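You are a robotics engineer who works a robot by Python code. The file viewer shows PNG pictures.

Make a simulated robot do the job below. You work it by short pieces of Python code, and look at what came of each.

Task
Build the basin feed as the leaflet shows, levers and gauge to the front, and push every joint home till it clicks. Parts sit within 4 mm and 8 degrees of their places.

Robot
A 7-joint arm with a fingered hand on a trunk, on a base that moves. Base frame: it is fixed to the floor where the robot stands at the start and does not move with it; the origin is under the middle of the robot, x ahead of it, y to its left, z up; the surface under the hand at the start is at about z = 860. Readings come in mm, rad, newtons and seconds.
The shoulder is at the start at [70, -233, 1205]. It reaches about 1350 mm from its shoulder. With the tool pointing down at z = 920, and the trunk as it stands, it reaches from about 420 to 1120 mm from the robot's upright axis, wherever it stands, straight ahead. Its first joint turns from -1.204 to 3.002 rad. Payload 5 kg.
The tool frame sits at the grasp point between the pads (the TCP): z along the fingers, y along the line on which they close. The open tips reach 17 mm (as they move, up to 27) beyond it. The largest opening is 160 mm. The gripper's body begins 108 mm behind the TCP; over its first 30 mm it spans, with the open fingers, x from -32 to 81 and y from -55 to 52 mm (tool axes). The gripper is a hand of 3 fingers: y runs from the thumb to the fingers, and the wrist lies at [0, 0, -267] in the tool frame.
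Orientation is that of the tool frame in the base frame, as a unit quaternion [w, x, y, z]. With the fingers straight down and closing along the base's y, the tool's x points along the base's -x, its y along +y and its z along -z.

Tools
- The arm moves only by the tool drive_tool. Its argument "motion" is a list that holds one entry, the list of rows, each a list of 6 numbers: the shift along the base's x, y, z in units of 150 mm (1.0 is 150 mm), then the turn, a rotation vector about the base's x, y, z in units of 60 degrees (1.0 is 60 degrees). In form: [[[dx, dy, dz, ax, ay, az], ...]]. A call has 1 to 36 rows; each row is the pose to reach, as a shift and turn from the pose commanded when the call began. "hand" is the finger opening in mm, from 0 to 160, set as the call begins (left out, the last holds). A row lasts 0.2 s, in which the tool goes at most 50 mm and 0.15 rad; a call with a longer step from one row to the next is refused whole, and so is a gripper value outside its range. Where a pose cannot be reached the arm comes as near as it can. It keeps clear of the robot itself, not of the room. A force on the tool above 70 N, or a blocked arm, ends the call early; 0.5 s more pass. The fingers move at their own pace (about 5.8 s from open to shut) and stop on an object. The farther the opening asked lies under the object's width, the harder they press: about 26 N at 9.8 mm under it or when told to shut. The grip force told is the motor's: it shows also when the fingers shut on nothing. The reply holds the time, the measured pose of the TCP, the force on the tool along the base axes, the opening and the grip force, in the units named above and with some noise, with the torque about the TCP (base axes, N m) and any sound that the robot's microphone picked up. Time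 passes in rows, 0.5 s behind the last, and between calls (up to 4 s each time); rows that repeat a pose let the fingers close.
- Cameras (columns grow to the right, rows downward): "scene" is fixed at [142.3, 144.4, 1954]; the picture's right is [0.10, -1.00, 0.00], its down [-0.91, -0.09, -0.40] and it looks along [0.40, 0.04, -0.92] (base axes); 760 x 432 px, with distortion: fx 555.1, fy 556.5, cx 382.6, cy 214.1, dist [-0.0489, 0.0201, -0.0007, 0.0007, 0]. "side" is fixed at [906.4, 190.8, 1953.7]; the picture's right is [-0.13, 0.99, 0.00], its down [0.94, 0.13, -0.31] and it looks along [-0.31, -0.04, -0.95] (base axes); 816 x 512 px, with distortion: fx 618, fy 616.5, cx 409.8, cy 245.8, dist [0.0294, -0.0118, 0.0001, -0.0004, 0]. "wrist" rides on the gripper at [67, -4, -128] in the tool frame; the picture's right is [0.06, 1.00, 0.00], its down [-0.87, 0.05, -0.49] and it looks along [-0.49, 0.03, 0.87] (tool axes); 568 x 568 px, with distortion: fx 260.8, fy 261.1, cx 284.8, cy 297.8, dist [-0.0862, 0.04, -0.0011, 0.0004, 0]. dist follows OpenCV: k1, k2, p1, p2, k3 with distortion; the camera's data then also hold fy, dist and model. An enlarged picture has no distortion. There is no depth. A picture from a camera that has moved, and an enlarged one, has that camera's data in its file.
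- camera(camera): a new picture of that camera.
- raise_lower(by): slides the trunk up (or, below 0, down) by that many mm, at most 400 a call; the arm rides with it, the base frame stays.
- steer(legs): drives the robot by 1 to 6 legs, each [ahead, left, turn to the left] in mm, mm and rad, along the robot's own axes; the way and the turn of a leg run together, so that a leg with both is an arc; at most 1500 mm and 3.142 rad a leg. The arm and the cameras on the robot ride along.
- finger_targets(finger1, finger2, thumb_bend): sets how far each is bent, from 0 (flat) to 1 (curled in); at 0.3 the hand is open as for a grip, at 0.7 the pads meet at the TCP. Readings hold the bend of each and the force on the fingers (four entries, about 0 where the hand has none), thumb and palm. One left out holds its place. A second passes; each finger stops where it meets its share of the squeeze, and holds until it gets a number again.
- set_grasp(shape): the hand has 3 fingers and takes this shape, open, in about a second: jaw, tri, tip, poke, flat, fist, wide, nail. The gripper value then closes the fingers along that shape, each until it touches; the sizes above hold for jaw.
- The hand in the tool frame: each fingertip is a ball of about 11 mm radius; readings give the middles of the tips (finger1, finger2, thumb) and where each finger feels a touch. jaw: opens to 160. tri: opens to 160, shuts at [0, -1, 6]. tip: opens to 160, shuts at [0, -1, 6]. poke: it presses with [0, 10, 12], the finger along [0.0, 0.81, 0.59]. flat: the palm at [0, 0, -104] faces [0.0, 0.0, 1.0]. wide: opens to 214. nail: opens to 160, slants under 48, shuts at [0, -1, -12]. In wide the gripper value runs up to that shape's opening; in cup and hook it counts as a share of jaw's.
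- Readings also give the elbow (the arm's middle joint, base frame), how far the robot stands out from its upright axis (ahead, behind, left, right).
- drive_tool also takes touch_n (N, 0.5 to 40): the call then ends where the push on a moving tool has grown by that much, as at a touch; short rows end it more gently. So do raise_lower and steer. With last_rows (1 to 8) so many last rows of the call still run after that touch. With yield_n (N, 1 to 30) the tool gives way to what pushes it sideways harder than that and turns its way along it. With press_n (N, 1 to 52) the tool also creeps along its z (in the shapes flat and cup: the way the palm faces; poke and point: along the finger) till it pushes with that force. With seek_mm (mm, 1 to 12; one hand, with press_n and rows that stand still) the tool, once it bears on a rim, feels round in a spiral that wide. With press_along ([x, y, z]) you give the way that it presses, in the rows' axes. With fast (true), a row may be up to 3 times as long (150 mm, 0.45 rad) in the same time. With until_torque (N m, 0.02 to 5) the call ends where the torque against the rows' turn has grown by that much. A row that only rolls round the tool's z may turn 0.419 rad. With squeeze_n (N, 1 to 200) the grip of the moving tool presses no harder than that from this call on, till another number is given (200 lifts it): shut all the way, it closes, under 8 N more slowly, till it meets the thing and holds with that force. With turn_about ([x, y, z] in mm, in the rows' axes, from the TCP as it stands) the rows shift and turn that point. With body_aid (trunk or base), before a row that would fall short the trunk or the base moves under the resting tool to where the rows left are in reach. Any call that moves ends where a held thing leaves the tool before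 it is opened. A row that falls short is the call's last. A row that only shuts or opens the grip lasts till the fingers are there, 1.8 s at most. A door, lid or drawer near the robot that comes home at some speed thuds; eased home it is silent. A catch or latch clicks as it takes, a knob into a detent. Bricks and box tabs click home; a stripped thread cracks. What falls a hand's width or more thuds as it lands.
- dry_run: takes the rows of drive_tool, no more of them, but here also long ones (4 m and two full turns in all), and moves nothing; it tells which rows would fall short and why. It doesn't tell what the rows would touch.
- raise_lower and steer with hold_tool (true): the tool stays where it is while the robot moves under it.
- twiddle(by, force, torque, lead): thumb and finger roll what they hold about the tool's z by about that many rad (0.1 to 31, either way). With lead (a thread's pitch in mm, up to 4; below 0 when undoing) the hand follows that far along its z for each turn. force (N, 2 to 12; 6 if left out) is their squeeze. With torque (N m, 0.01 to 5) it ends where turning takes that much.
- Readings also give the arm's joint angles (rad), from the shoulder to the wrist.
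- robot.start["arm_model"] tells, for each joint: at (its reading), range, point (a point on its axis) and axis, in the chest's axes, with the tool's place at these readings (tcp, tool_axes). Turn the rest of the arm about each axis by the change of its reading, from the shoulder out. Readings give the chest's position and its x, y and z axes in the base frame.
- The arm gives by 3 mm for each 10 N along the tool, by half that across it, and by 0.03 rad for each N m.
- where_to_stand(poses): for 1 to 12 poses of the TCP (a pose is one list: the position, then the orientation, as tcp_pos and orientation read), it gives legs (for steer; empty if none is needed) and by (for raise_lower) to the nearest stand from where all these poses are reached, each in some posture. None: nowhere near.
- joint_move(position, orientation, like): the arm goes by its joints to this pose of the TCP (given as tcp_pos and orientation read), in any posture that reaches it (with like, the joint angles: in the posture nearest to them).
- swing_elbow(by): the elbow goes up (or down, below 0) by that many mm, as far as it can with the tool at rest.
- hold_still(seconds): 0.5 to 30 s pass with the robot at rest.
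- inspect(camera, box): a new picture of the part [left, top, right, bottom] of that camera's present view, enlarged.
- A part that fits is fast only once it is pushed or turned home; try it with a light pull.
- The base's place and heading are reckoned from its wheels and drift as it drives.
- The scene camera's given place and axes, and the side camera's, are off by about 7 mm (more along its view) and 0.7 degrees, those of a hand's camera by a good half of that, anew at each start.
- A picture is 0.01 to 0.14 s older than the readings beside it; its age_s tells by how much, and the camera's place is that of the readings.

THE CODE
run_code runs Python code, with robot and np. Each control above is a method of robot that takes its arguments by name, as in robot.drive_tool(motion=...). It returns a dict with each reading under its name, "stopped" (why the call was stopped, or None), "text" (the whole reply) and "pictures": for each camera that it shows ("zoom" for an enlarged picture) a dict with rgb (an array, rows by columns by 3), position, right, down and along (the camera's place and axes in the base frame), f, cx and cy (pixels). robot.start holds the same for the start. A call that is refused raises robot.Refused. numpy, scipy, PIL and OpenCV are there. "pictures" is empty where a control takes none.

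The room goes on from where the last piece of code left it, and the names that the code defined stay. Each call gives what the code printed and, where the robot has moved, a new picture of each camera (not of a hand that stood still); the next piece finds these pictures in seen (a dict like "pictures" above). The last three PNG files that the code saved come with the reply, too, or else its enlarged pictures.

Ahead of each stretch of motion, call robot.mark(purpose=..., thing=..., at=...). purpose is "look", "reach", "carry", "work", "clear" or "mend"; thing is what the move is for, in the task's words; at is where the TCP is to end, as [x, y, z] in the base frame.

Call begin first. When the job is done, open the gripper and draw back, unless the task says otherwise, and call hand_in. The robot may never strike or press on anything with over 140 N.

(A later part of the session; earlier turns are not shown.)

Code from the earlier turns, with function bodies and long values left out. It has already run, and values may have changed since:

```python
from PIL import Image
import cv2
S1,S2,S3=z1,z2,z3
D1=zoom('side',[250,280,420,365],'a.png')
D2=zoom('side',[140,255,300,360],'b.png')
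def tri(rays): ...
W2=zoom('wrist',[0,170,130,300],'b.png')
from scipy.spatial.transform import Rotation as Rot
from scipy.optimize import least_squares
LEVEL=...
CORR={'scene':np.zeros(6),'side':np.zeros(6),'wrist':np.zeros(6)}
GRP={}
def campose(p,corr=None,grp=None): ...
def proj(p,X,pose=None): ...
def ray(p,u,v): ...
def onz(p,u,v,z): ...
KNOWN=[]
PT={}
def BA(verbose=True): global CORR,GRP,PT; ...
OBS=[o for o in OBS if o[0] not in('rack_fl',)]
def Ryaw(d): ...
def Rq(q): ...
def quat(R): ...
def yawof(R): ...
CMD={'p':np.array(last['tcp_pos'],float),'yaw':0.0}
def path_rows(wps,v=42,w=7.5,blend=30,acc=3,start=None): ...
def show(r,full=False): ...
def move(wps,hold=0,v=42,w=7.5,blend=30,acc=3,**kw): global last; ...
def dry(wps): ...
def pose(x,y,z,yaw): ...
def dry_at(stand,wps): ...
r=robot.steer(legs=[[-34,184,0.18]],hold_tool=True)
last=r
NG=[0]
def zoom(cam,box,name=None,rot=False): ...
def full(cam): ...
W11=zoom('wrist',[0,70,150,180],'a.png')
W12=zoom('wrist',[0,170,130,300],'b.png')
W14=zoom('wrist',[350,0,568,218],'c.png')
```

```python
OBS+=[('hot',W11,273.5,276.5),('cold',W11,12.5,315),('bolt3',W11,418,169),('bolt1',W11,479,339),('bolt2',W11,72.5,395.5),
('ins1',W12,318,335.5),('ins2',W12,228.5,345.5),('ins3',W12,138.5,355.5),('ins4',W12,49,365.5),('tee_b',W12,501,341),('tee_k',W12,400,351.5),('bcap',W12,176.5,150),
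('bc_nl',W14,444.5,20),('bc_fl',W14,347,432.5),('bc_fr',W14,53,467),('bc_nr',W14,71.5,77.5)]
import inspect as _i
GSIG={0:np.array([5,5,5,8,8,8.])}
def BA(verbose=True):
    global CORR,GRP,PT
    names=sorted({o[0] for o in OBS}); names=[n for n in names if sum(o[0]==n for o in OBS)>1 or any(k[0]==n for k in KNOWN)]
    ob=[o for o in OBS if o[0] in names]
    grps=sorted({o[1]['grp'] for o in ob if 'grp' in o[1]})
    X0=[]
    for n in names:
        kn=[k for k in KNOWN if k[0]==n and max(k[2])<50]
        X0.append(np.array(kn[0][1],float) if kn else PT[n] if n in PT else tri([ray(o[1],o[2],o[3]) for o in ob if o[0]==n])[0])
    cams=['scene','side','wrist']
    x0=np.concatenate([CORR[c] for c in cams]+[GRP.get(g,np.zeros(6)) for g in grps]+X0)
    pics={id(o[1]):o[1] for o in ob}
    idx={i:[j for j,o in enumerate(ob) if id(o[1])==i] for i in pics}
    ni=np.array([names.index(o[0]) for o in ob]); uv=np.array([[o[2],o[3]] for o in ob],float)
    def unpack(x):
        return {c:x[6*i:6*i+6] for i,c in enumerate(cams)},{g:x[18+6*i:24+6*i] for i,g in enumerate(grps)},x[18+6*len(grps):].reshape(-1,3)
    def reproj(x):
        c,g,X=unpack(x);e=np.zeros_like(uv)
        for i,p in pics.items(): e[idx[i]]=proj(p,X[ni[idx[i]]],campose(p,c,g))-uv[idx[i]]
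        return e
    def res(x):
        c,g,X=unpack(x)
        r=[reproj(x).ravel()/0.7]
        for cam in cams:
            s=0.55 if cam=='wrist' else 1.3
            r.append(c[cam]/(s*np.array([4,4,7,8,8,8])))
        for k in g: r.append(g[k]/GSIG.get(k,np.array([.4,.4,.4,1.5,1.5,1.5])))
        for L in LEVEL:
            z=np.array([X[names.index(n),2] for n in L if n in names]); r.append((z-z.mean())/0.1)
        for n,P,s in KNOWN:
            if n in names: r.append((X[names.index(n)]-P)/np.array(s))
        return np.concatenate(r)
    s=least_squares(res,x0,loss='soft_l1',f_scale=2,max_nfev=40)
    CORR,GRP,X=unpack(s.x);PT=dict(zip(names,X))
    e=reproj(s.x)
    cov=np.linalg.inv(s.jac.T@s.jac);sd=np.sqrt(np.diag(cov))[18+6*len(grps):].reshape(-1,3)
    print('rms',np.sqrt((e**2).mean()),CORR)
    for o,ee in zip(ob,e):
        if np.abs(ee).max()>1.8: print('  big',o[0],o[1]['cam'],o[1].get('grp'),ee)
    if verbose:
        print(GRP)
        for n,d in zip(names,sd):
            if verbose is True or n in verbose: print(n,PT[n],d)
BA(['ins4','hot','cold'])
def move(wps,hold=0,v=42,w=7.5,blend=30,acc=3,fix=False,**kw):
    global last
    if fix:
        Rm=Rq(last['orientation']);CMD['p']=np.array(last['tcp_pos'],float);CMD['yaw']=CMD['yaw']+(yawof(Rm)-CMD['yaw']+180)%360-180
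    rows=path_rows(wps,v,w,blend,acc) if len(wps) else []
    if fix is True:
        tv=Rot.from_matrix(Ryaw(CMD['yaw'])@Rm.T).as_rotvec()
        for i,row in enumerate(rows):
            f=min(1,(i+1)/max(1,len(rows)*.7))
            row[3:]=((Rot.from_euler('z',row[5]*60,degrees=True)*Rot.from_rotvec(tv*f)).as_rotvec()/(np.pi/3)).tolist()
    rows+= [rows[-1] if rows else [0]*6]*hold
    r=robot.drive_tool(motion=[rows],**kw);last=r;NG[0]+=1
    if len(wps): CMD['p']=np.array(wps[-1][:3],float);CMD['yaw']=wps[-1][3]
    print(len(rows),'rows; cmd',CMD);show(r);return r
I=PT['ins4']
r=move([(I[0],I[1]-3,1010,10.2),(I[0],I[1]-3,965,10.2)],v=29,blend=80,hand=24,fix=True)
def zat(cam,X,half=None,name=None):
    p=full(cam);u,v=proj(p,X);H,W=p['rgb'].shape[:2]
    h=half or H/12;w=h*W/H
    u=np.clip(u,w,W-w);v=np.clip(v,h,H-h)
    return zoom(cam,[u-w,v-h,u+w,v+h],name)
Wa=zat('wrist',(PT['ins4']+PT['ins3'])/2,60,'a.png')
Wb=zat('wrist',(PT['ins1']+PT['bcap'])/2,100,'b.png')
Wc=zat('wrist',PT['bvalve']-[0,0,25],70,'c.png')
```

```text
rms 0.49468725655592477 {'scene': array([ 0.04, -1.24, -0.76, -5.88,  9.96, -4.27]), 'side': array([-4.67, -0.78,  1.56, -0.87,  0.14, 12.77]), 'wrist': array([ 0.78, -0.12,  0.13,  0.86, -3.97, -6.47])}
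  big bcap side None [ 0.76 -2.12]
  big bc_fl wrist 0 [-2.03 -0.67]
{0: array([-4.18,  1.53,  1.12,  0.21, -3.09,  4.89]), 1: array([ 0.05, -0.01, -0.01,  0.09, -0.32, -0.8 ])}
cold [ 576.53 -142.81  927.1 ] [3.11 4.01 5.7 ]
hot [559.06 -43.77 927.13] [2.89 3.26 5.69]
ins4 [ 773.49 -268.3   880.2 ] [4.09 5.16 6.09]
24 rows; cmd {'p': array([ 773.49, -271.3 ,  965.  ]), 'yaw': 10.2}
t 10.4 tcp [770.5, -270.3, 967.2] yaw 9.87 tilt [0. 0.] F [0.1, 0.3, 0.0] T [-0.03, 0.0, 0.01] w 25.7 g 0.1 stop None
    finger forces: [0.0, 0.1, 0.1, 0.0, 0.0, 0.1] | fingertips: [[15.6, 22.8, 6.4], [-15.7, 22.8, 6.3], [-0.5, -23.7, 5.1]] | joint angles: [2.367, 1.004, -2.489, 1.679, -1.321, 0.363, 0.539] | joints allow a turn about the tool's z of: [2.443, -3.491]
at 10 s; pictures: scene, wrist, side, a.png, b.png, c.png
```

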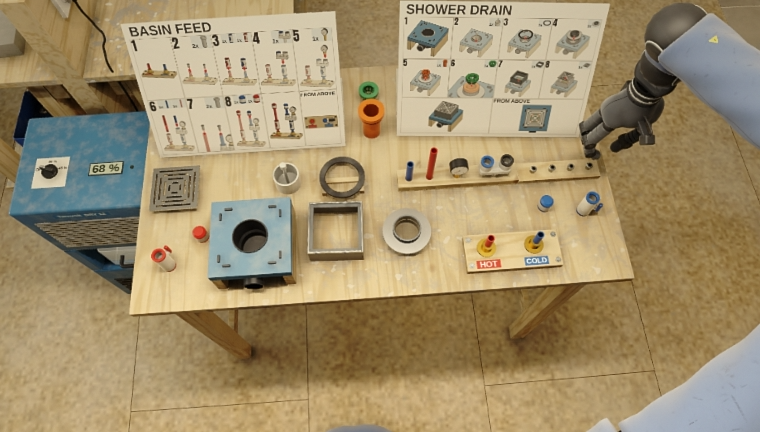

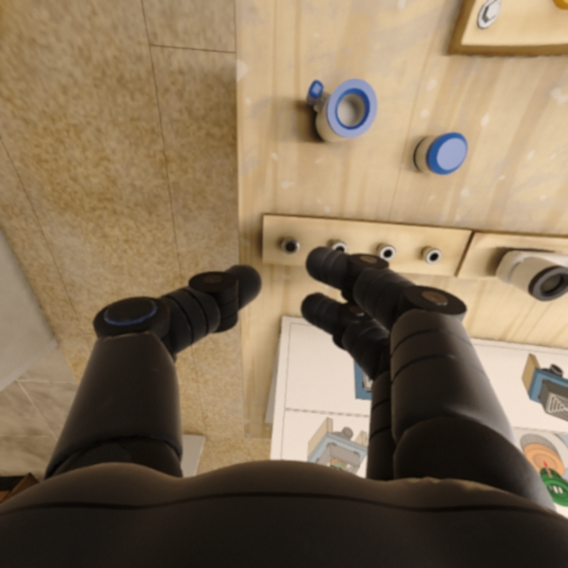

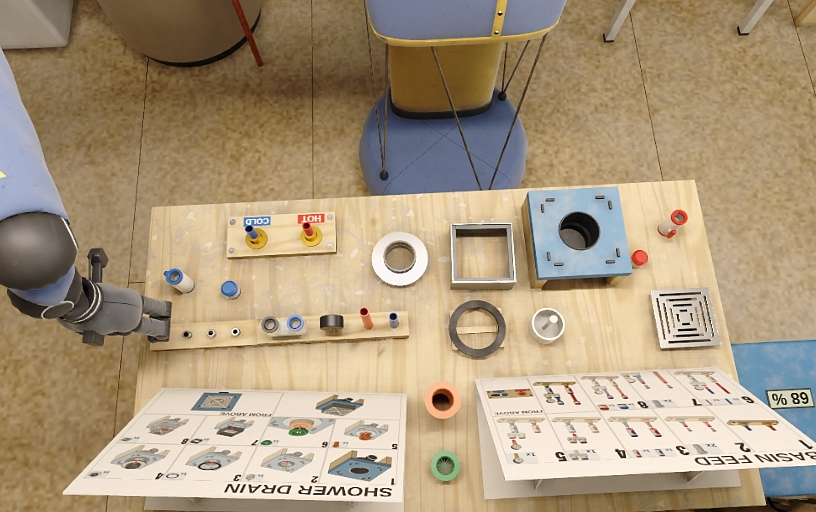

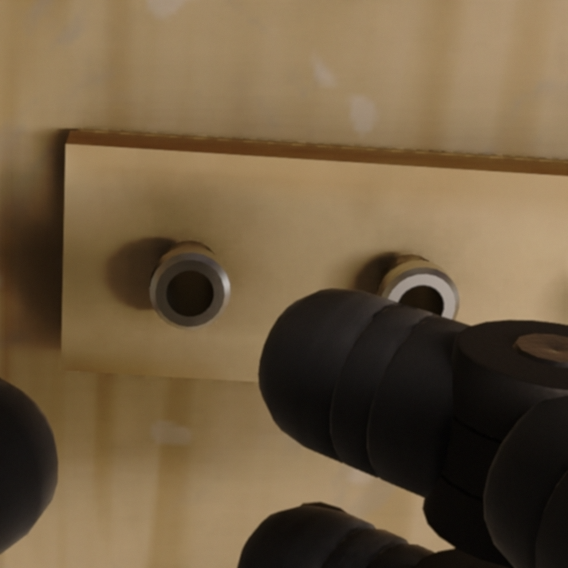

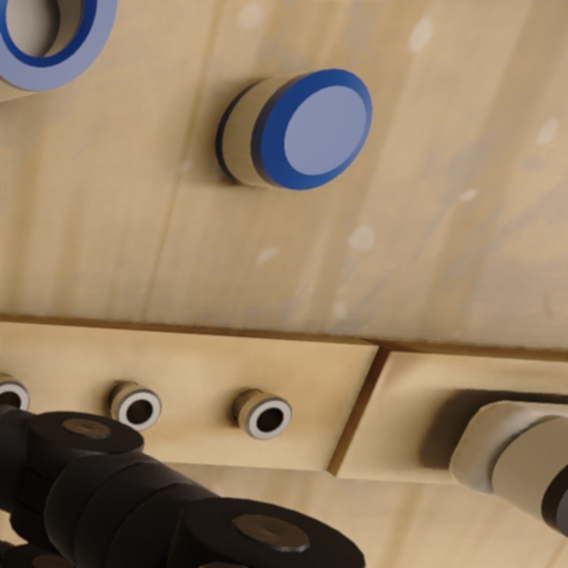

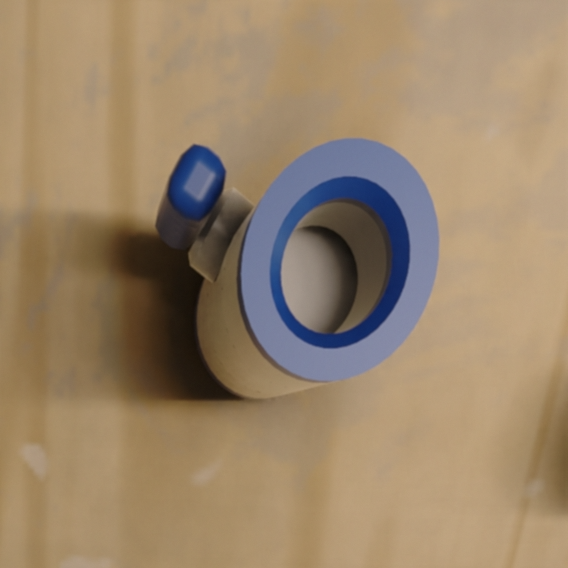

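```python
from scipy.ndimage import map_coordinates, gaussian_filter
def circ(p,uv,z,r,band=1.2,arc=None,name=None,fixr=False,draw=True):
    """fit a horizontal circle; returns centre xyz, radius, projected centre"""
    im=p.setdefault('sm',np.stack([gaussian_filter(p['rgb'][...,c].astype(float),0.8) for c in range(3)]))
    C=onz(p,*uv,z) if len(uv)==2 else np.array([uv[0],uv[1],z],float)
    th=np.radians(np.linspace(*(arc or (0,356)),90));U=np.stack([np.cos(th),np.sin(th),0*th],-1)
    for it in range(3):
        b=band if it<2 else band*.6
        ds=np.linspace(-b,b,41)
        P=C+U[:,None,:]*(r+ds)[None,:,None];q=proj(p,P)
        val=np.stack([map_coordinates(im[c],[q[...,1],q[...,0]],order=1,mode='nearest') for c in range(3)],-1)
        g=np.linalg.norm(np.gradient(gaussian_filter(val,(0,1.5,0)),axis=1),axis=-1)
        k=g.argmax(1);E=P[np.arange(len(th)),k];wt=np.minimum(1,g.max(1)/np.median(g.max(1)))*((k>0)&(k<40))
        s=least_squares(lambda x:np.r_[wt*(np.linalg.norm(E[:,:2]-x[:2],axis=1)-x[2]),(x[2]-r)*(100 if fixr else 0)],np.r_[C[:2],r],loss='cauchy',f_scale=.15)
        C=np.r_[s.x[:2],z];r=s.x[2]
    c=proj(p,C)
    if draw:
        ov=p.setdefault('ov',p['rgb'].copy())
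        for q in proj(p,C+U[::2]*r): cv2.circle(ov,(int(round(q[0])),int(round(q[1]))),0,(0,255,0),-1)
    print(name,p['cam'],'C',C,'r %.2f'%r,'uv',c,'mad %.2f'%np.median(np.abs(s.fun)))
    return C,r,c
def setobs(name,p,c):
    global OBS
    OBS=[o for o in OBS if not(o[0]==name and o[1] is p)]+[(name,p,float(c[0]),float(c[1]))]
setobs('ins4',Wa,circ(Wa,(189,293),885,4.2,.8,name='ins4')[2])
setobs('ins2',Wb,circ(Wb,(139.5,411),885,4.2,.8,name='ins2')[2])
setobs('ins1',Wb,circ(Wb,(270,420),885,4.2,.8,name='ins1')[2])
setobs('bcap',Wb,circ(Wb,(326,131),889,10.5,1.5,name='bcap')[2])
setobs('bvalve',Wc,circ(Wc,(339,267),922,10.2,1.2,name='bvalve')[2])
circ(Wc,(339,267),922,14.5,1.2)
Wd=zoom('wrist',[440,0,568,128],'a.png');We=zoom('wrist',[478,230,568,320],'b.png')
Sf=zoom('scene',[560,110,660,180],'c.png')
for o in list(OBS):
    if o[1] in (Wa,Wb,Wc) if False else any(o[1] is w for w in (Wa,Wb,Wc)): continue
    n=o[0]
    if n in('bvalve','rvalve','tee_b','tee_k'): setobs(n,o[1],circ(o[1],o[2:],PT[n][2]+5,14.5,1.0,name=n)[2]);print('   was',o[2:])
    if n.startswith('ins'): setobs(n,o[1],circ(o[1],o[2:],885,4.2,1.0,name=n)[2]);print('   was',o[2:])
```

```text
ins4 wrist C [ 773.13 -264.26  885.  ] r 4.26 uv [189.51 293.38] mad 0.02
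ins2 wrist C [ 758.33 -182.14  885.  ] r 4.05 uv [139.04 411.58] mad 0.04
ins1 wrist C [ 750.97 -141.11  885.  ] r 4.03 uv [269.48 419.55] mad 0.05
bcap wrist C [ 676.54 -169.4   889.  ] r 10.53 uv [327.38 131.12] mad 0.21
bvalve wrist C [ 675.41 -253.82  922.  ] r 9.81 uv [339.13 264.88] mad 0.00
None wrist C [ 675.43 -253.84  922.  ] r 13.86 uv [338.97 265.03] mad 0.00
tee_b scene C [729.88 -31.86 931.29] r 13.95 uv [569.18 164.87] mad 0.04
   was (568.5, 164.5)
tee_b side C [733.26 -31.64 931.29] r 14.45 uv [215.96 257.33] mad 0.14
   was (216, 256.5)
tee_k scene C [737.14 -73.33 931.27] r 14.01 uv [684.38 157.68] mad 0.04
   was (684.5, 158)
tee_k side C [740.53 -73.06 931.27] r 14.54 uv [ 94.76 263.8 ] mad 0.13
   was (95, 263)
ins1 scene C [ 749.09 -141.77  885.  ] r 4.24 uv [249.11 126.62] mad 0.03
   was (249, 127)
ins1 side C [ 752.22 -142.01  885.  ] r 4.30 uv [479.64 370.78] mad 0.03
   was (480.5, 372)
ins2 scene C [ 756.38 -183.26  885.  ] r 4.26 uv [351.44 120.07] mad 0.04
   was (351.5, 120.5)
ins2 side C [ 759.53 -183.53  885.  ] r 4.29 uv [361.74 377.15] mad 0.03
   was (363.5, 378.5)
ins3 scene C [ 763.71 -224.78  885.  ] r 4.26 uv [453.59 113.46] mad 0.03
   was (453.5, 114)
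ins3 side C [ 766.83 -225.07  885.  ] r 4.31 uv [243.71 383.46] mad 0.03
   was (245, 384.5)
ins4 scene C [ 771.02 -266.29  885.  ] r 4.28 uv [555.41 106.9 ] mad 0.04
   was (555.5, 107.5)
ins4 side C [ 774.11 -266.6   885.  ] r 4.31 uv [125.56 389.73] mad 0.03
   was (127, 390.5)
bvalve scene C [ 672.59 -255.04  921.79] r 14.00 uv [573.52 283.72] mad 0.04
   was (572.5, 284)
bvalve side C [ 676.07 -254.15  921.79] r 14.84 uv [187.   104.08] mad 0.22
   was (186, 103)
rvalve scene C [458.6  609.46 921.75] r 13.94 uv [237.76 258.64] mad 0.04
   was (239, 259)
rvalve side C [461.82 609.43 921.75] r 13.99 uv [525.5  131.06] mad 0.03
   was (524.5, 133)
ins1 wrist C [ 750.72 -139.9   885.  ] r 4.03 uv [323.59 332.72] mad 0.06
   was (324.5, 331)
ins2 wrist C [ 758.01 -181.24  885.  ] r 4.03 uv [233.62 343.19] mad 0.07
   was (235.5, 341.5)
ins3 wrist C [ 765.31 -222.59  885.  ] r 4.04 uv [144.64 353.58] mad 0.07
   was (146.5, 351.5)
ins4 wrist C [ 772.6  -263.92  885.  ] r 4.03 uv [ 56.65 363.82] mad 0.07
   was (57, 361.5)
tee_b wrist C [730.38 -29.01 931.29] r 15.18 uv [506.17 336.14] mad 0.24
   was (506.5, 336)
tee_k wrist C [737.95 -69.54 931.27] r 15.38 uv [407.22 348.56] mad 0.25
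   was (405.5, 347.5)
ins1 wrist C [ 750.6  -139.95  885.  ] r 4.00 uv [317.02 336.75] mad 0.06
   was (318, 335.5)
ins2 wrist C [ 757.89 -181.23  885.  ] r 4.03 uv [226.53 347.23] mad 0.06
   was (228.5, 345.5)
ins3 wrist C [ 765.15 -222.58  885.  ] r 4.05 uv [136.77 357.53] mad 0.08
   was (138.5, 355.5)
ins4 wrist C [ 772.45 -263.91  885.  ] r 4.04 uv [ 48.02 367.8 ] mad 0.08
   was (49, 365.5)
tee_b wrist C [730.27 -29.11 931.29] r 15.21 uv [500.63 340.27] mad 0.20
   was (501, 341)
tee_k wrist C [737.7  -69.84 931.27] r 15.32 uv [400.46 352.3 ] mad 0.28
   was (400, 351.5)
at 10 s; pictures: a.png, b.png, c.png
```

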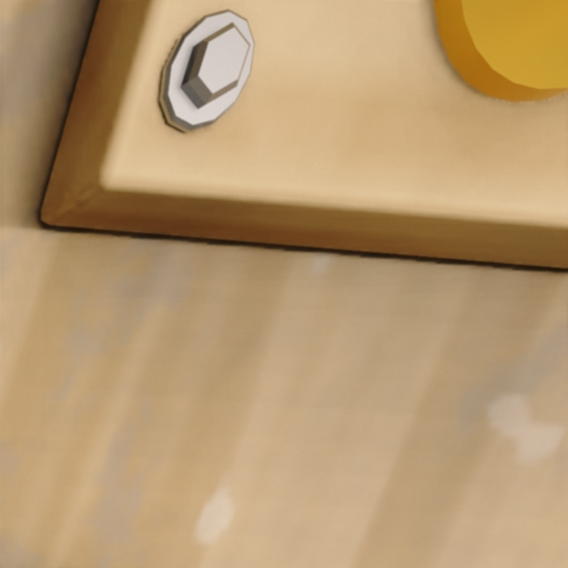

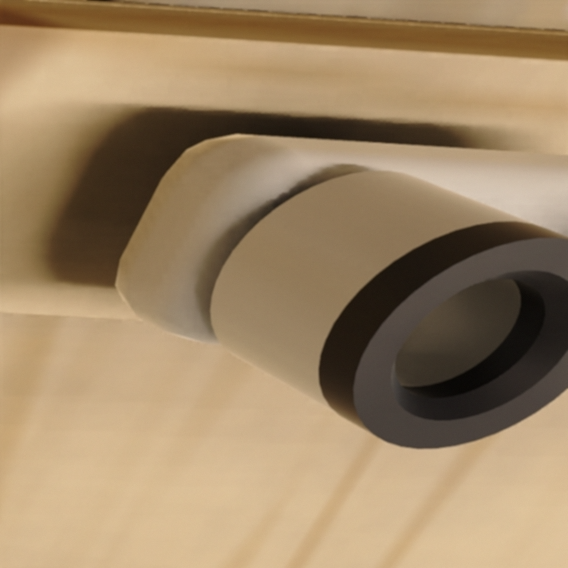

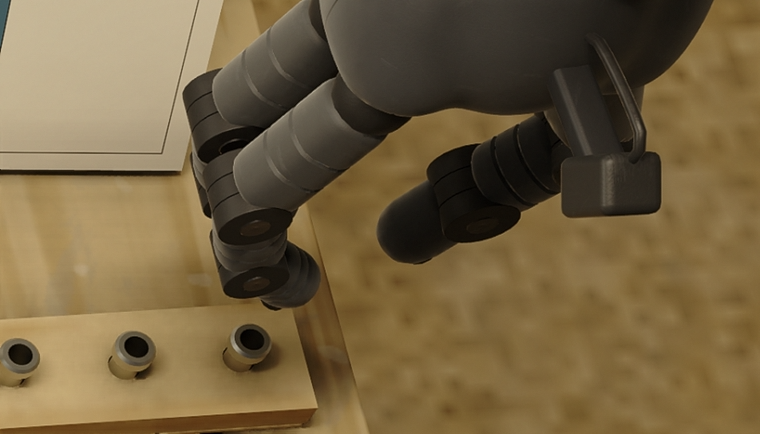

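```python
for n,p,u,v in [('ins1',W2,324.5,331),('ins2',W2,235.5,341.5),('ins3',W2,146.5,351.5),('ins4',W2,57,361.5),('ins1',W12,318,335.5),('ins2',W12,228.5,345.5),('ins3',W12,138.5,355.5),('ins4',W12,49,365.5),('tee_k',W2,405.5,347.5)]:
    pass
for n,p,uv in [('tee_b',D1,(216,256.5)),('tee_k',D1,(95,263)),('bvalve',D2,(186,103)),('tee_b',W2,(506.5,336)),('tee_k',W2,(405.5,347.5)),('tee_b',W12,(501,341)),('tee_k',W12,(400,351.5))]:
    C,r_,c=circ(p,uv,PT[n][2]+5,9.9,.8,name=n)
    if p['cam']=='side': setobs(n,p,c)
OBS=[o for o in OBS if not(o[0].startswith('tee') and o[1]['cam']=='wrist')]
setobs('tee_k',We,circ(We,(490,348),931,9.9,1.0,name='tee_k',arc=(-200,20))[2])
setobs('bolt2',Wd,(224,59))
def tipsW(r): return np.array(r['tcp_pos'])+np.array(r['fingertips'])@Rq(r['orientation']).T
BA()
T=tipsW(last);print(T,proj(Sf,T),proj(Wa,T),Sf['f'],Wa['f'])
for p,nm in((Sf,'a.png'),(Wa,'b.png')):
    ov=p.get('ov',p['rgb']).copy()
    for t in T:
        o,_=campose(p);d=t-o;d/=np.linalg.norm(d);a=np.cross(d,[0,1,0]);a/=np.linalg.norm(a);b=np.cross(d,a)
        for th in np.linspace(0,6.28,60):
            q=proj(p,t+11*(a*np.cos(th)+b*np.sin(th)));cv2.circle(ov,(int(q[0]),int(q[1])),1,(0,255,0),-1)
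    Image.fromarray(ov).save(nm)
```

```text
tee_b side C [732.84 -32.17 931.29] r 9.97 uv [214.65 255.96] mad 0.03
tee_k side C [740.12 -73.67 931.27] r 9.97 uv [ 93.25 262.43] mad 0.03
bvalve side C [ 675.52 -255.26  921.79] r 9.97 uv [184.31 102.24] mad 0.02
tee_b wrist C [731.43 -30.5  931.29] r 9.82 uv [503.03 338.5 ] mad 0.05
tee_k wrist C [738.61 -71.67 931.27] r 9.87 uv [402.26 349.84] mad 0.07
tee_b wrist C [731.42 -30.63 931.29] r 9.78 uv [497.45 342.88] mad 0.07
tee_k wrist C [738.44 -71.48 931.27] r 9.90 uv [396.8  353.88] mad 0.04
tee_k wrist C [738.94 -73.77 931.  ] r 9.85 uv [485.74 347.11] mad 0.04
rms 0.5061132597043537 {'scene': array([ 0.8 , -0.22,  1.96, -3.99,  8.95, -8.17]), 'side': array([-2.56,  1.91,  4.5 ,  3.23, -1.29,  9.16]), 'wrist': array([ 0.9 ,  0.11, -1.38, -0.49, -2.76, -8.82])}
  big bcap wrist 0 [0.42 1.87]
  big rack_nl wrist 0 [-0.14  2.14]
  big bcap wrist 1 [0.66 1.86]
{0: array([-3.95,  2.26,  1.32,  4.28, -3.46,  3.7 ]), 1: array([ 0.  ,  0.1 , -0.12,  2.71, -0.25, -1.81]), 2: array([ 0.05, -0.12,  0.1 , -3.28,  0.07,  0.72])}
bc_fl [576.03 523.24 935.05] [2.8  2.16 3.02]
bc_fr [603.87 366.46 935.01] [2.67 2.05 3.03]
bc_nl [419.45 495.12 935.02] [2.89 2.25 3.02]
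bc_nr [447.33 338.71 935.02] [2.74 2.15 3.03]
bcap [ 676.09 -167.87  888.09] [2.41 2.04 3.03]
bolt1 [572.46  -4.16 876.22] [2.51 2.06 3.04]
bolt2 [ 604.08 -181.15  876.31] [2.47 2.09 3.04]
bolt3 [517.58 -14.15 876.23] [2.55 2.11 3.04]
bolt4 [ 549.3  -191.5   876.25] [2.5  2.15 3.04]
bpipe [702.68 130.76 939.61] [2.44 1.95 3.05]
bvalve [ 675.28 -253.41  922.  ] [2.37 2.05 3.02]
cold [ 577.04 -140.44  931.74] [2.43 2.08 3.03]
green [923.66 244.14 877.3 ] [2.52 1.9  3.27]
hot [559.32 -42.09 931.76] [2.46 2.06 3.03]
ins1 [ 751.13 -140.01  886.07] [2.38 1.99 3.04]
ins2 [ 758.57 -181.31  886.09] [2.37 2.   3.04]
ins3 [ 765.99 -222.63  886.12] [2.37 2.02 3.04]
ins4 [ 773.48 -263.86  886.17] [2.36 2.03 3.04]
lf_br [777.91 280.63 860.43] [2.61 1.96 3.23]
orange [825.78 226.17 939.29] [2.46 1.91 3.11]
rack_nl [676.43 151.25 876.96] [2.54 1.98 3.1 ]
rcap [528.74 553.46 888.15] [2.95 2.23 3.03]
rpipe [710.55  86.94 989.55] [2.37 1.94 3.03]
rvalve [458.28 608.3  921.97] [3.   2.32 3.02]
tee_b [731.53 -30.51 931.58] [2.37 1.96 3.04]
tee_k [738.87 -71.92 931.55] [2.35 1.97 3.03]
[[ 751.22 -250.51  960.8 ]
 [ 782.06 -245.15  960.9 ]
 [ 775.06 -293.56  962.1 ]] [[293.73 286.12]
 [272.94 205.22]
 [419.99 234.61]] [[351.49 347.03]
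 [317.23 570.74]
 [-39.34 448.31]] 3405.1 1210.0
at 10 s; pictures: a.png, b.png
```

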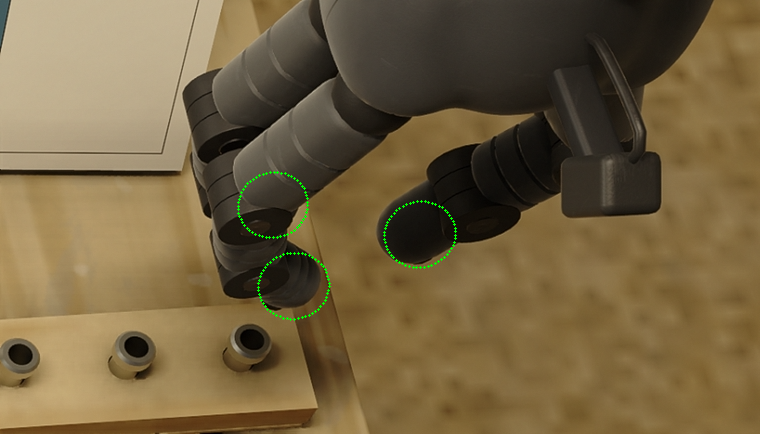

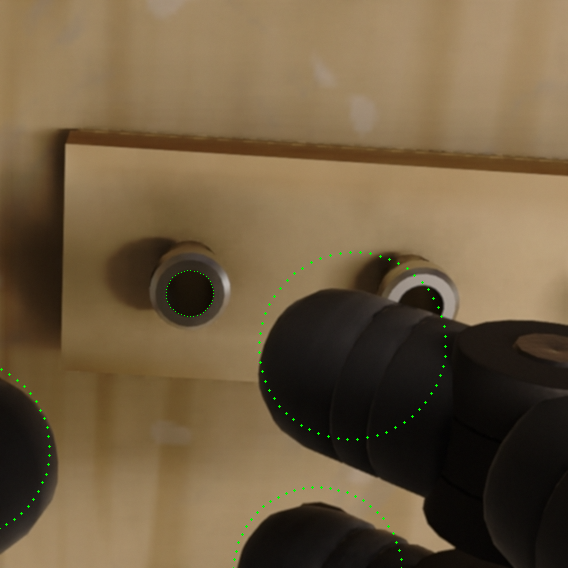

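```python
Wf=zoom('wrist',[190,200,400,380],'a.png')
Df=zoom('side',[70,270,206,355],'b.png')
Sg=zoom('scene',[572,120,642,165],'c.png')
print(proj(Wf,T),proj(Df,T),proj(Sg,T),Wf['f'],Df['f'],Sg['f'])
for p,nm in((Wf,'a.png'),(Df,'b.png'),(Sg,'c.png')):
    g=(255*(p['rgb']/255.)**.55).astype(np.uint8)
    Image.fromarray(g).resize((g.shape[1]*2,g.shape[0]*2),Image.BICUBIC).save(nm)
```

```text
[[362.81 201.07]
 [343.28 328.59]
 [140.04 258.81]] [[507.72 269.26]
 [498.14 383.88]
 [327.65 335.33]] [[276.16 347.78]
 [243.87 222.14]
 [472.24 267.79]] 689.7 3709.6 5287.8
at 10 s; pictures: a.png, b.png, c.png
```

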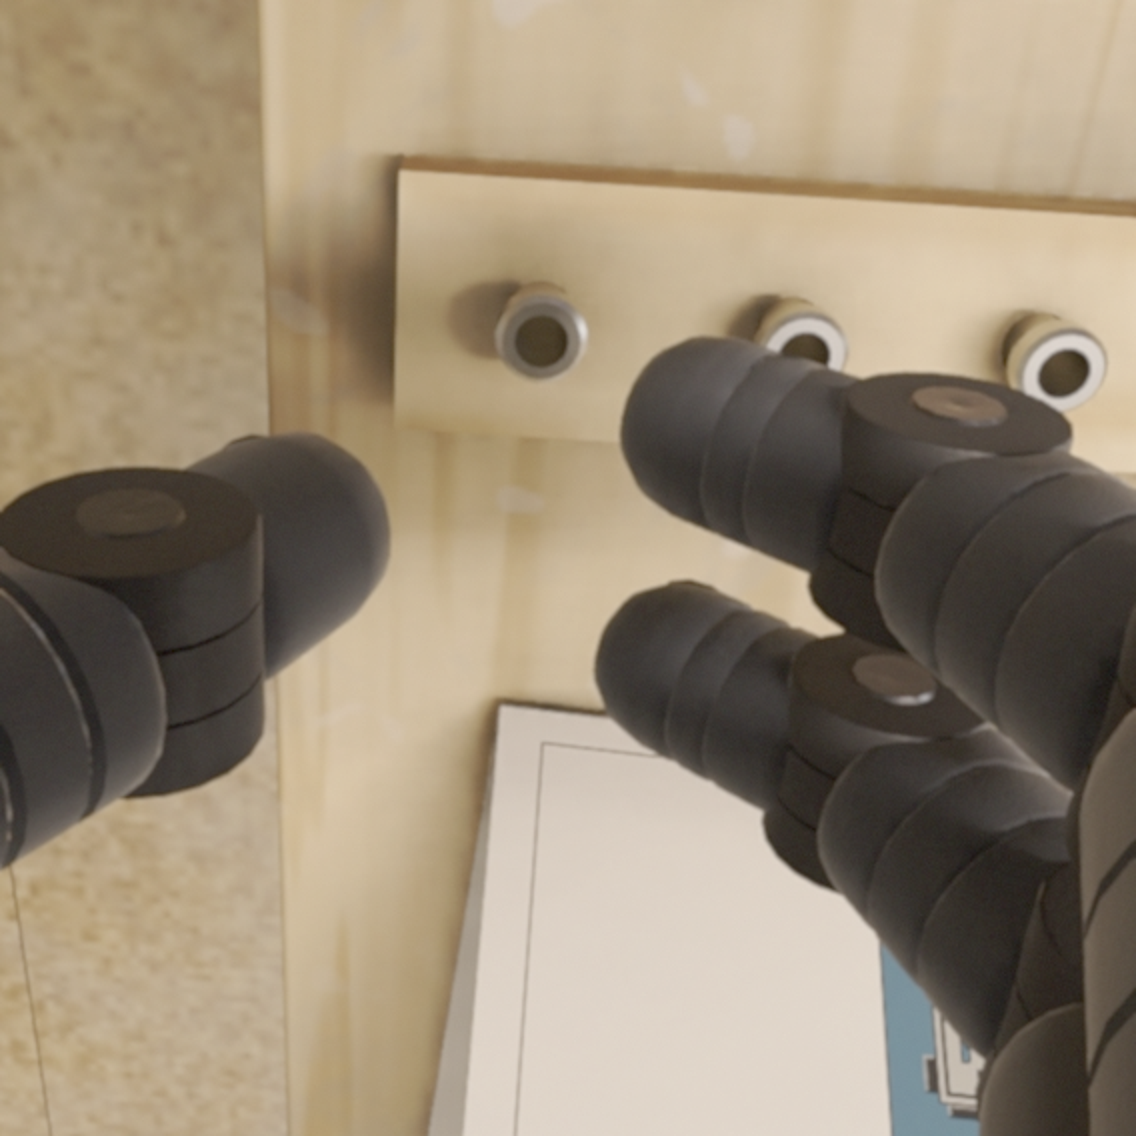

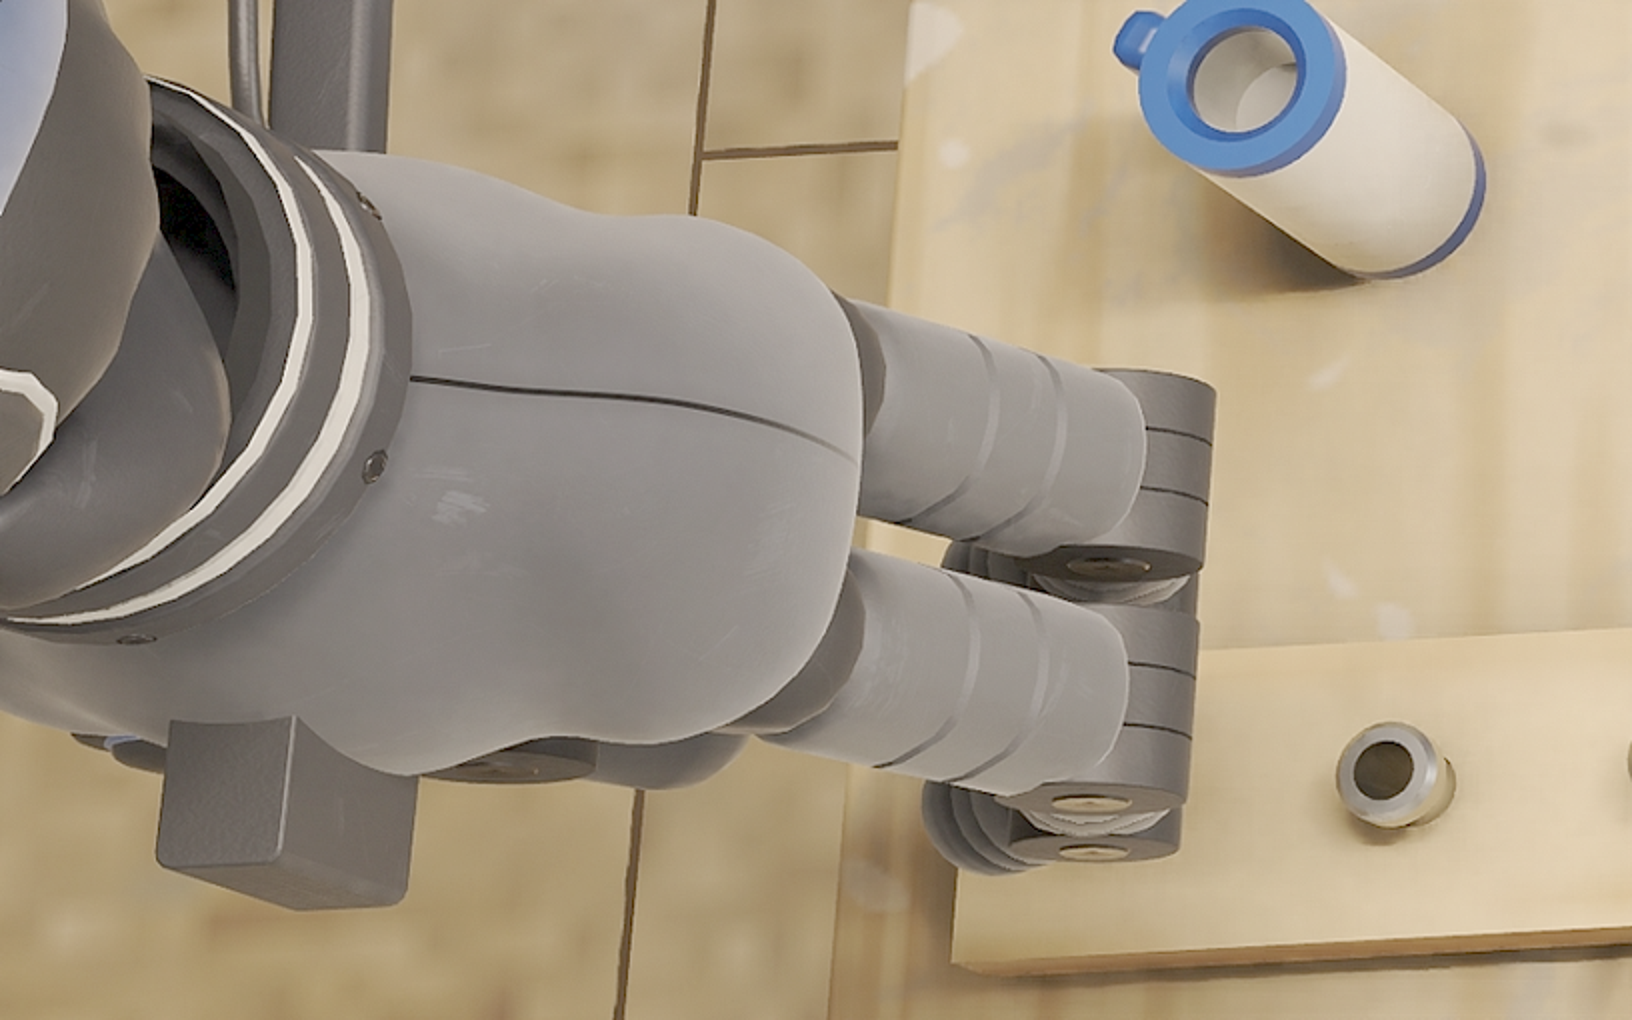

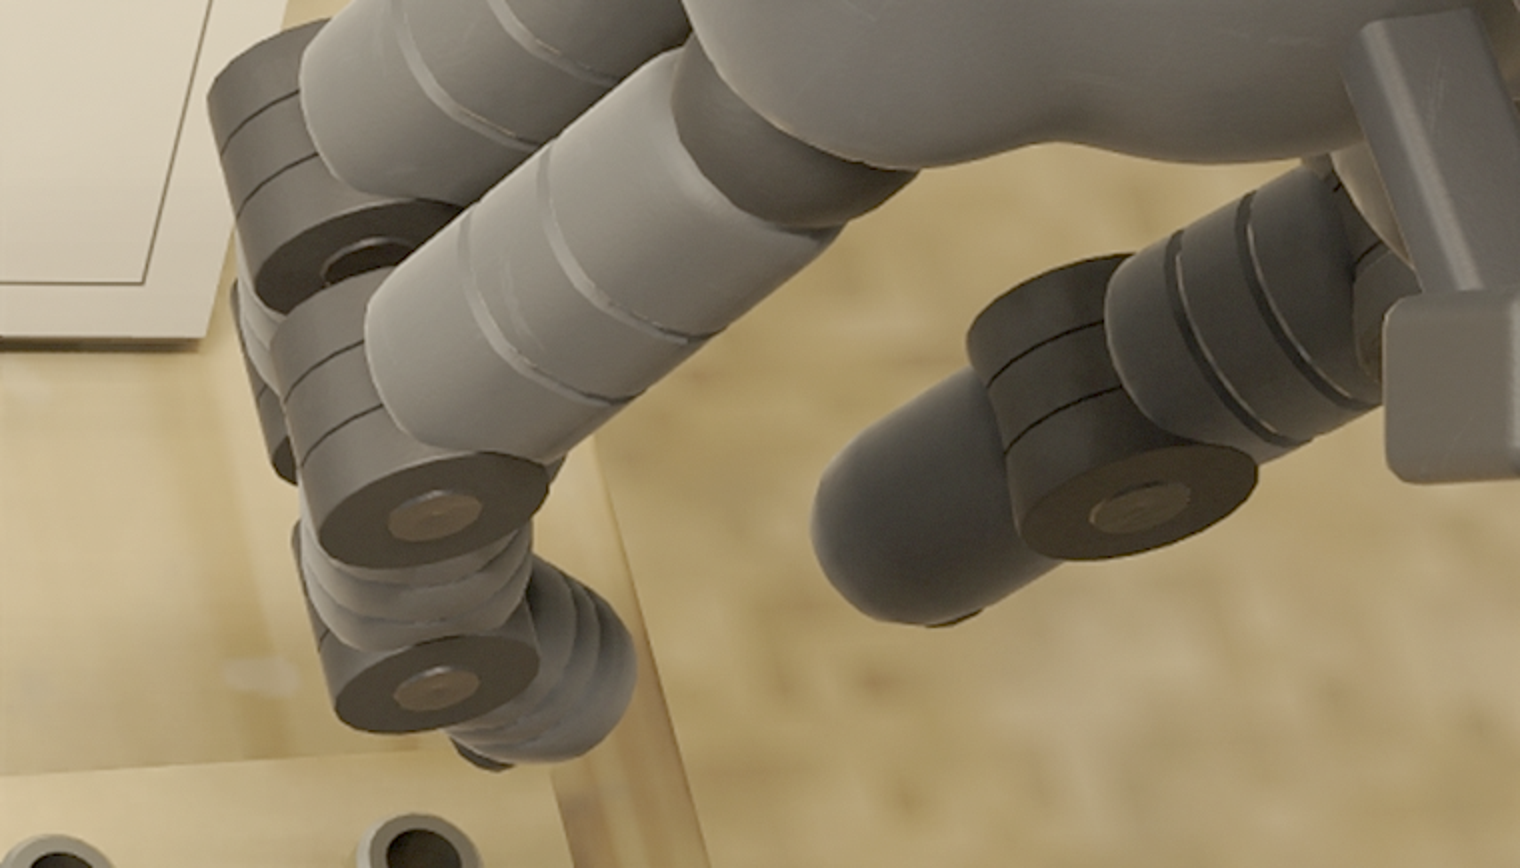

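```python
def totool(X,r=None):
    r=r or last;return (np.asarray(X)-np.array(r['tcp_pos']))@Rq(r['orientation'])
h=lambda u,v:((u-.5)/2,(v-.5)/2)
A,e=tri([ray(Wf,*h(960,405)),ray(Sg,*h(436,689))]);print('f1 hub',totool(A),e[0])
B,e=tri([ray(Wf,*h(131,511)),ray(Sg,*h(1140,507))]);print('th hub',totool(B),e[0])
print('f2 hub +',totool(onz(Wf,*h(895,678),A[2])),'f2 hub -',totool(onz(Df,*h(1093,853),A[2])),'th hub -',totool(onz(Df,*h(497,768),B[2])))
X,e=tri([ray(Wf,*h(708,424)),ray(Sg,*h(548,673))]);print('f1 tip',totool(X),e[0],'f2 tip',totool(onz(Wf,*h(675,664),X[2])))
X,e=tri([ray(Wf,*h(290,532)),ray(Sg,*h(912,523))]);print('th tip',totool(X),e[0])
# rack top corner and table
X,e=tri([ray(Wa,66,144),ray(S2,612,169),ray(D2,78,340)]);print('rack corner',X,e)
X,e=tri([ray(Wa,362,113),ray(S2,481,209),ray(D2,153,283)]);print('splat',X,e)
X,e=tri([ray(Wb,361,238),ray(S2,188,279),ray(D2,578,244)]);print('splat',X,e)
circ(Wa,PT['ins4'],PT['ins4'][2]-1,7.3,.6,name='flange',arc=(-110,110));circ(Wf,PT['ins2'],PT['ins4'][2],6.6,.5,name='flange top')
```

```text
f1 hub [21.91 42.13 -7.84] [-0.26 -0.1  -0.12]
th hub [  9.18 -34.06 -15.64] [-0.28 -0.11 -0.13]
f2 hub + [-8.08 42.16 -7.84] f2 hub - [-30.43  42.21  -7.84] th hub - [-16.87 -33.81 -15.64]
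f1 tip [12.   21.67  8.42] [-0.25 -0.1  -0.11] f2 tip [-17.95  21.89   8.42]
th tip [ -5.24 -23.55  10.77] [-0.19 -0.06 -0.1 ]
rack corner [ 755.99 -291.4   871.56] [array([0.44, 0.3 , 0.09]), array([-0.41,  0.1 , -0.27]), array([-0.03, -0.4 ,  0.18])]
splat [ 733.05 -246.62  885.26] [array([3.21, 3.11, 1.07]), array([-5.34, 11.84, -7.08]), array([  2.13, -14.95,   6.01])]
splat [ 695.45 -122.85  855.38] [array([0.18, 0.03, 0.01]), array([-0.09,  0.18, -0.09]), array([-0.08, -0.21,  0.08])]
flange wrist C [ 773.51 -264.22  885.17] r 6.81 uv [186.98 290.81] mad 0.06
flange top wrist C [ 758.39 -181.61  886.17] r 6.16 uv [531.41 185.67] mad 0.05
at 10 s; pictures: none, as the robot has not moved
```

```python
def fromtool(x,r=None):
    r=r or last;return np.array(r['tcp_pos'])+Rq(r['orientation'])@np.asarray(x,float)
setobs('f1hub2',Wf,h(960,405));setobs('f1hub2',Sg,h(436,689));setobs('thhub2',Wf,h(131,511));setobs('thhub2',Sg,h(1140,507))
KNOWN+=[('f1hub2',fromtool([26.05,41.7,-11.5]),[.3,.8,1.5]),('thhub2',fromtool([13.25,-34.5,-19.3]),[.3,.8,1.5])]
for p,uv in((Wb,(361,238)),(S2,(188,279)),(D2,(578,244))): setobs('splat',p,uv)
for p,uv in((Wa,(66,144)),(S2,(612,169)),(D2,(78,340))): setobs('rackc',p,uv)
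BA()
```

```text
rms 0.542402937627874 {'scene': array([ 1.48,  2.57, -4.09, -3.74,  8.56, -7.88]), 'side': array([-3.33, -0.36,  1.46,  5.68, -0.73,  9.28]), 'wrist': array([ 0.92, -0.89, -6.09,  2.64, -3.58, -9.13])}
  big bcap wrist 0 [0.41 1.89]
  big rack_nl wrist 0 [-0.16  2.3 ]
  big bcap wrist 1 [0.66 1.87]
  big rackc scene None [ 0.38 -2.2 ]
{0: array([-4.21,  2.09,  1.18,  2.81, -2.89,  4.12]), 1: array([-0.01,  0.09, -0.08,  1.87, -0.04, -1.66]), 2: array([ 0.07, -0.13,  0.02, -1.57, -0.24,  0.59])}
bc_fl [572.05 523.03 938.21] [1.42 1.18 1.19]
bc_fr [599.87 366.03 938.17] [1.18 0.99 1.19]
bc_nl [415.17 494.98 938.19] [1.45 1.23 1.19]
bc_nr [443.08 338.33 938.19] [1.18 1.05 1.19]
bcap [ 671.97 -168.87  891.27] [0.45 0.63 1.14]
bolt1 [568.26  -4.97 879.55] [0.67 0.75 1.16]
bolt2 [ 599.74 -182.11  879.66] [0.48 0.69 1.15]
bolt3 [513.29 -15.   879.57] [0.69 0.82 1.16]
bolt4 [ 545.   -192.51  879.58] [0.5  0.77 1.16]
bpipe [698.8  130.01 942.58] [0.79 0.73 1.22]
bvalve [ 671.26 -254.46  925.22] [0.37 0.61 1.12]
cold [ 572.88 -141.51  934.92] [0.45 0.72 1.16]
f1hub2 [ 737.78 -233.65  978.41] [0.27 0.56 1.05]
green [919.92 243.46 879.87] [1.1  0.86 1.67]
hot [555.17 -43.04 934.94] [0.56 0.75 1.16]
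ins1 [ 747.13 -141.06  889.04] [0.47 0.6  1.15]
ins2 [ 754.57 -182.4   889.07] [0.44 0.59 1.15]
ins3 [ 761.99 -223.75  889.1 ] [0.43 0.6  1.15]
ins4 [ 769.49 -265.03  889.15] [0.4  0.59 1.15]
lf_br [773.98 280.04 863.2 ] [1.14 0.88 1.61]
orange [822.08 225.52 942.18] [0.97 0.81 1.38]
rack_nl [672.42 150.56 880.1 ] [0.9  0.77 1.31]
rackc [ 752.13 -292.39  875.18] [0.42 0.61 1.28]
rcap [524.61 553.33 891.33] [1.58 1.25 1.15]
rpipe [706.78  86.1  992.45] [0.67 0.7  1.2 ]
rvalve [454.07 608.31 925.19] [1.65 1.35 1.13]
splat [ 691.34 -123.88  858.4 ] [0.54 0.64 1.2 ]
tee_b [727.65 -31.46 934.54] [0.57 0.64 1.17]
tee_k [735.03 -72.92 934.51] [0.49 0.62 1.16]
thhub2 [ 763.32 -306.5   986.38] [0.27 0.56 1.06]
at 10 s; pictures: none, as the robot has not moved
```

```python
def tcp_for(X,off,yaw,z):
    p=np.array([X[0],X[1],0.])-Ryaw(yaw)@np.array([off[0],off[1],0.]);return (p[0],p[1],z,yaw)
YB=10.2
g=tcp_for(PT['ins4'],(-.2,4.0),YB,893.3)
robot.mark(purpose='reach',thing='first pipe insert',at=list(g[:3]))
move([(g[0],g[1],905,YB)],v=25,fix=True,hand=18)
move([g],v=5,acc=1,fix=True,touch_n=3)
Wa3=zoom('wrist',[220,220,360,360],'a.png');Sa3=zat('scene',PT['ins4'],None,'b.png')
print(proj(Wa3,PT['ins4']),totool(PT['ins4']))
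```

```text
5 rows; cmd {'p': array([ 770.  , -269.01,  905.  ]), 'yaw': 10.2}
t 11.8 tcp [771.2, -268.3, 903.9] yaw 10.33 tilt [-2.17  1.81] F [0.0, 0.7, 0.2] T [-0.01, -0.01, 0.01] w 18.8 g 0.1 stop None
    finger forces: [0.0, 0.1, 0.0, 0.0, 0.0, 0.0] | fingertips: [[15.2, 18.6, 6.1], [-14.6, 18.4, 5.9], [-0.5, -21.5, 4.2]] | joint angles: [2.241, 1.04, -2.424, 1.684, -1.285, 0.284, 0.543] | joints allow a turn about the tool's z of: [2.443, -3.491]
3 rows; cmd {'p': array([ 770.  , -269.01,  893.3 ]), 'yaw': 10.2}
t 13.3 tcp [770.8, -269.2, 894.6] yaw 10.33 tilt [-2.17  1.81] F [0.0, -0.2, -0.1] T [-0.02, 0.0, -0.02] w 19.4 g 0.0 stop stopped in row 3: the force on the tool changed by as much as was asked; the commanded pose now lies on the row's line, as far along as the tool got
    finger forces: [0.1, 0.1, 0.0, 0.0, 0.1, 0.0] | fingertips: [[15.4, 20.0, 5.7], [-15.1, 19.8, 6.2], [-0.5, -21.5, 4.2]] | joint angles: [2.189, 1.063, -2.358, 1.682, -1.311, 0.253, 0.536] | joints allow a turn about the tool's z of: [2.443, -3.491] | stopped in row 3: the force on the tool changed by as much as was asked; the commanded pose now lies on the row's line, as far along as the tool got
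[275.47 276.18] [0.53 4.32 5.46]
at 13 s; pictures: scene, wrist, side, a.png, b.png
```

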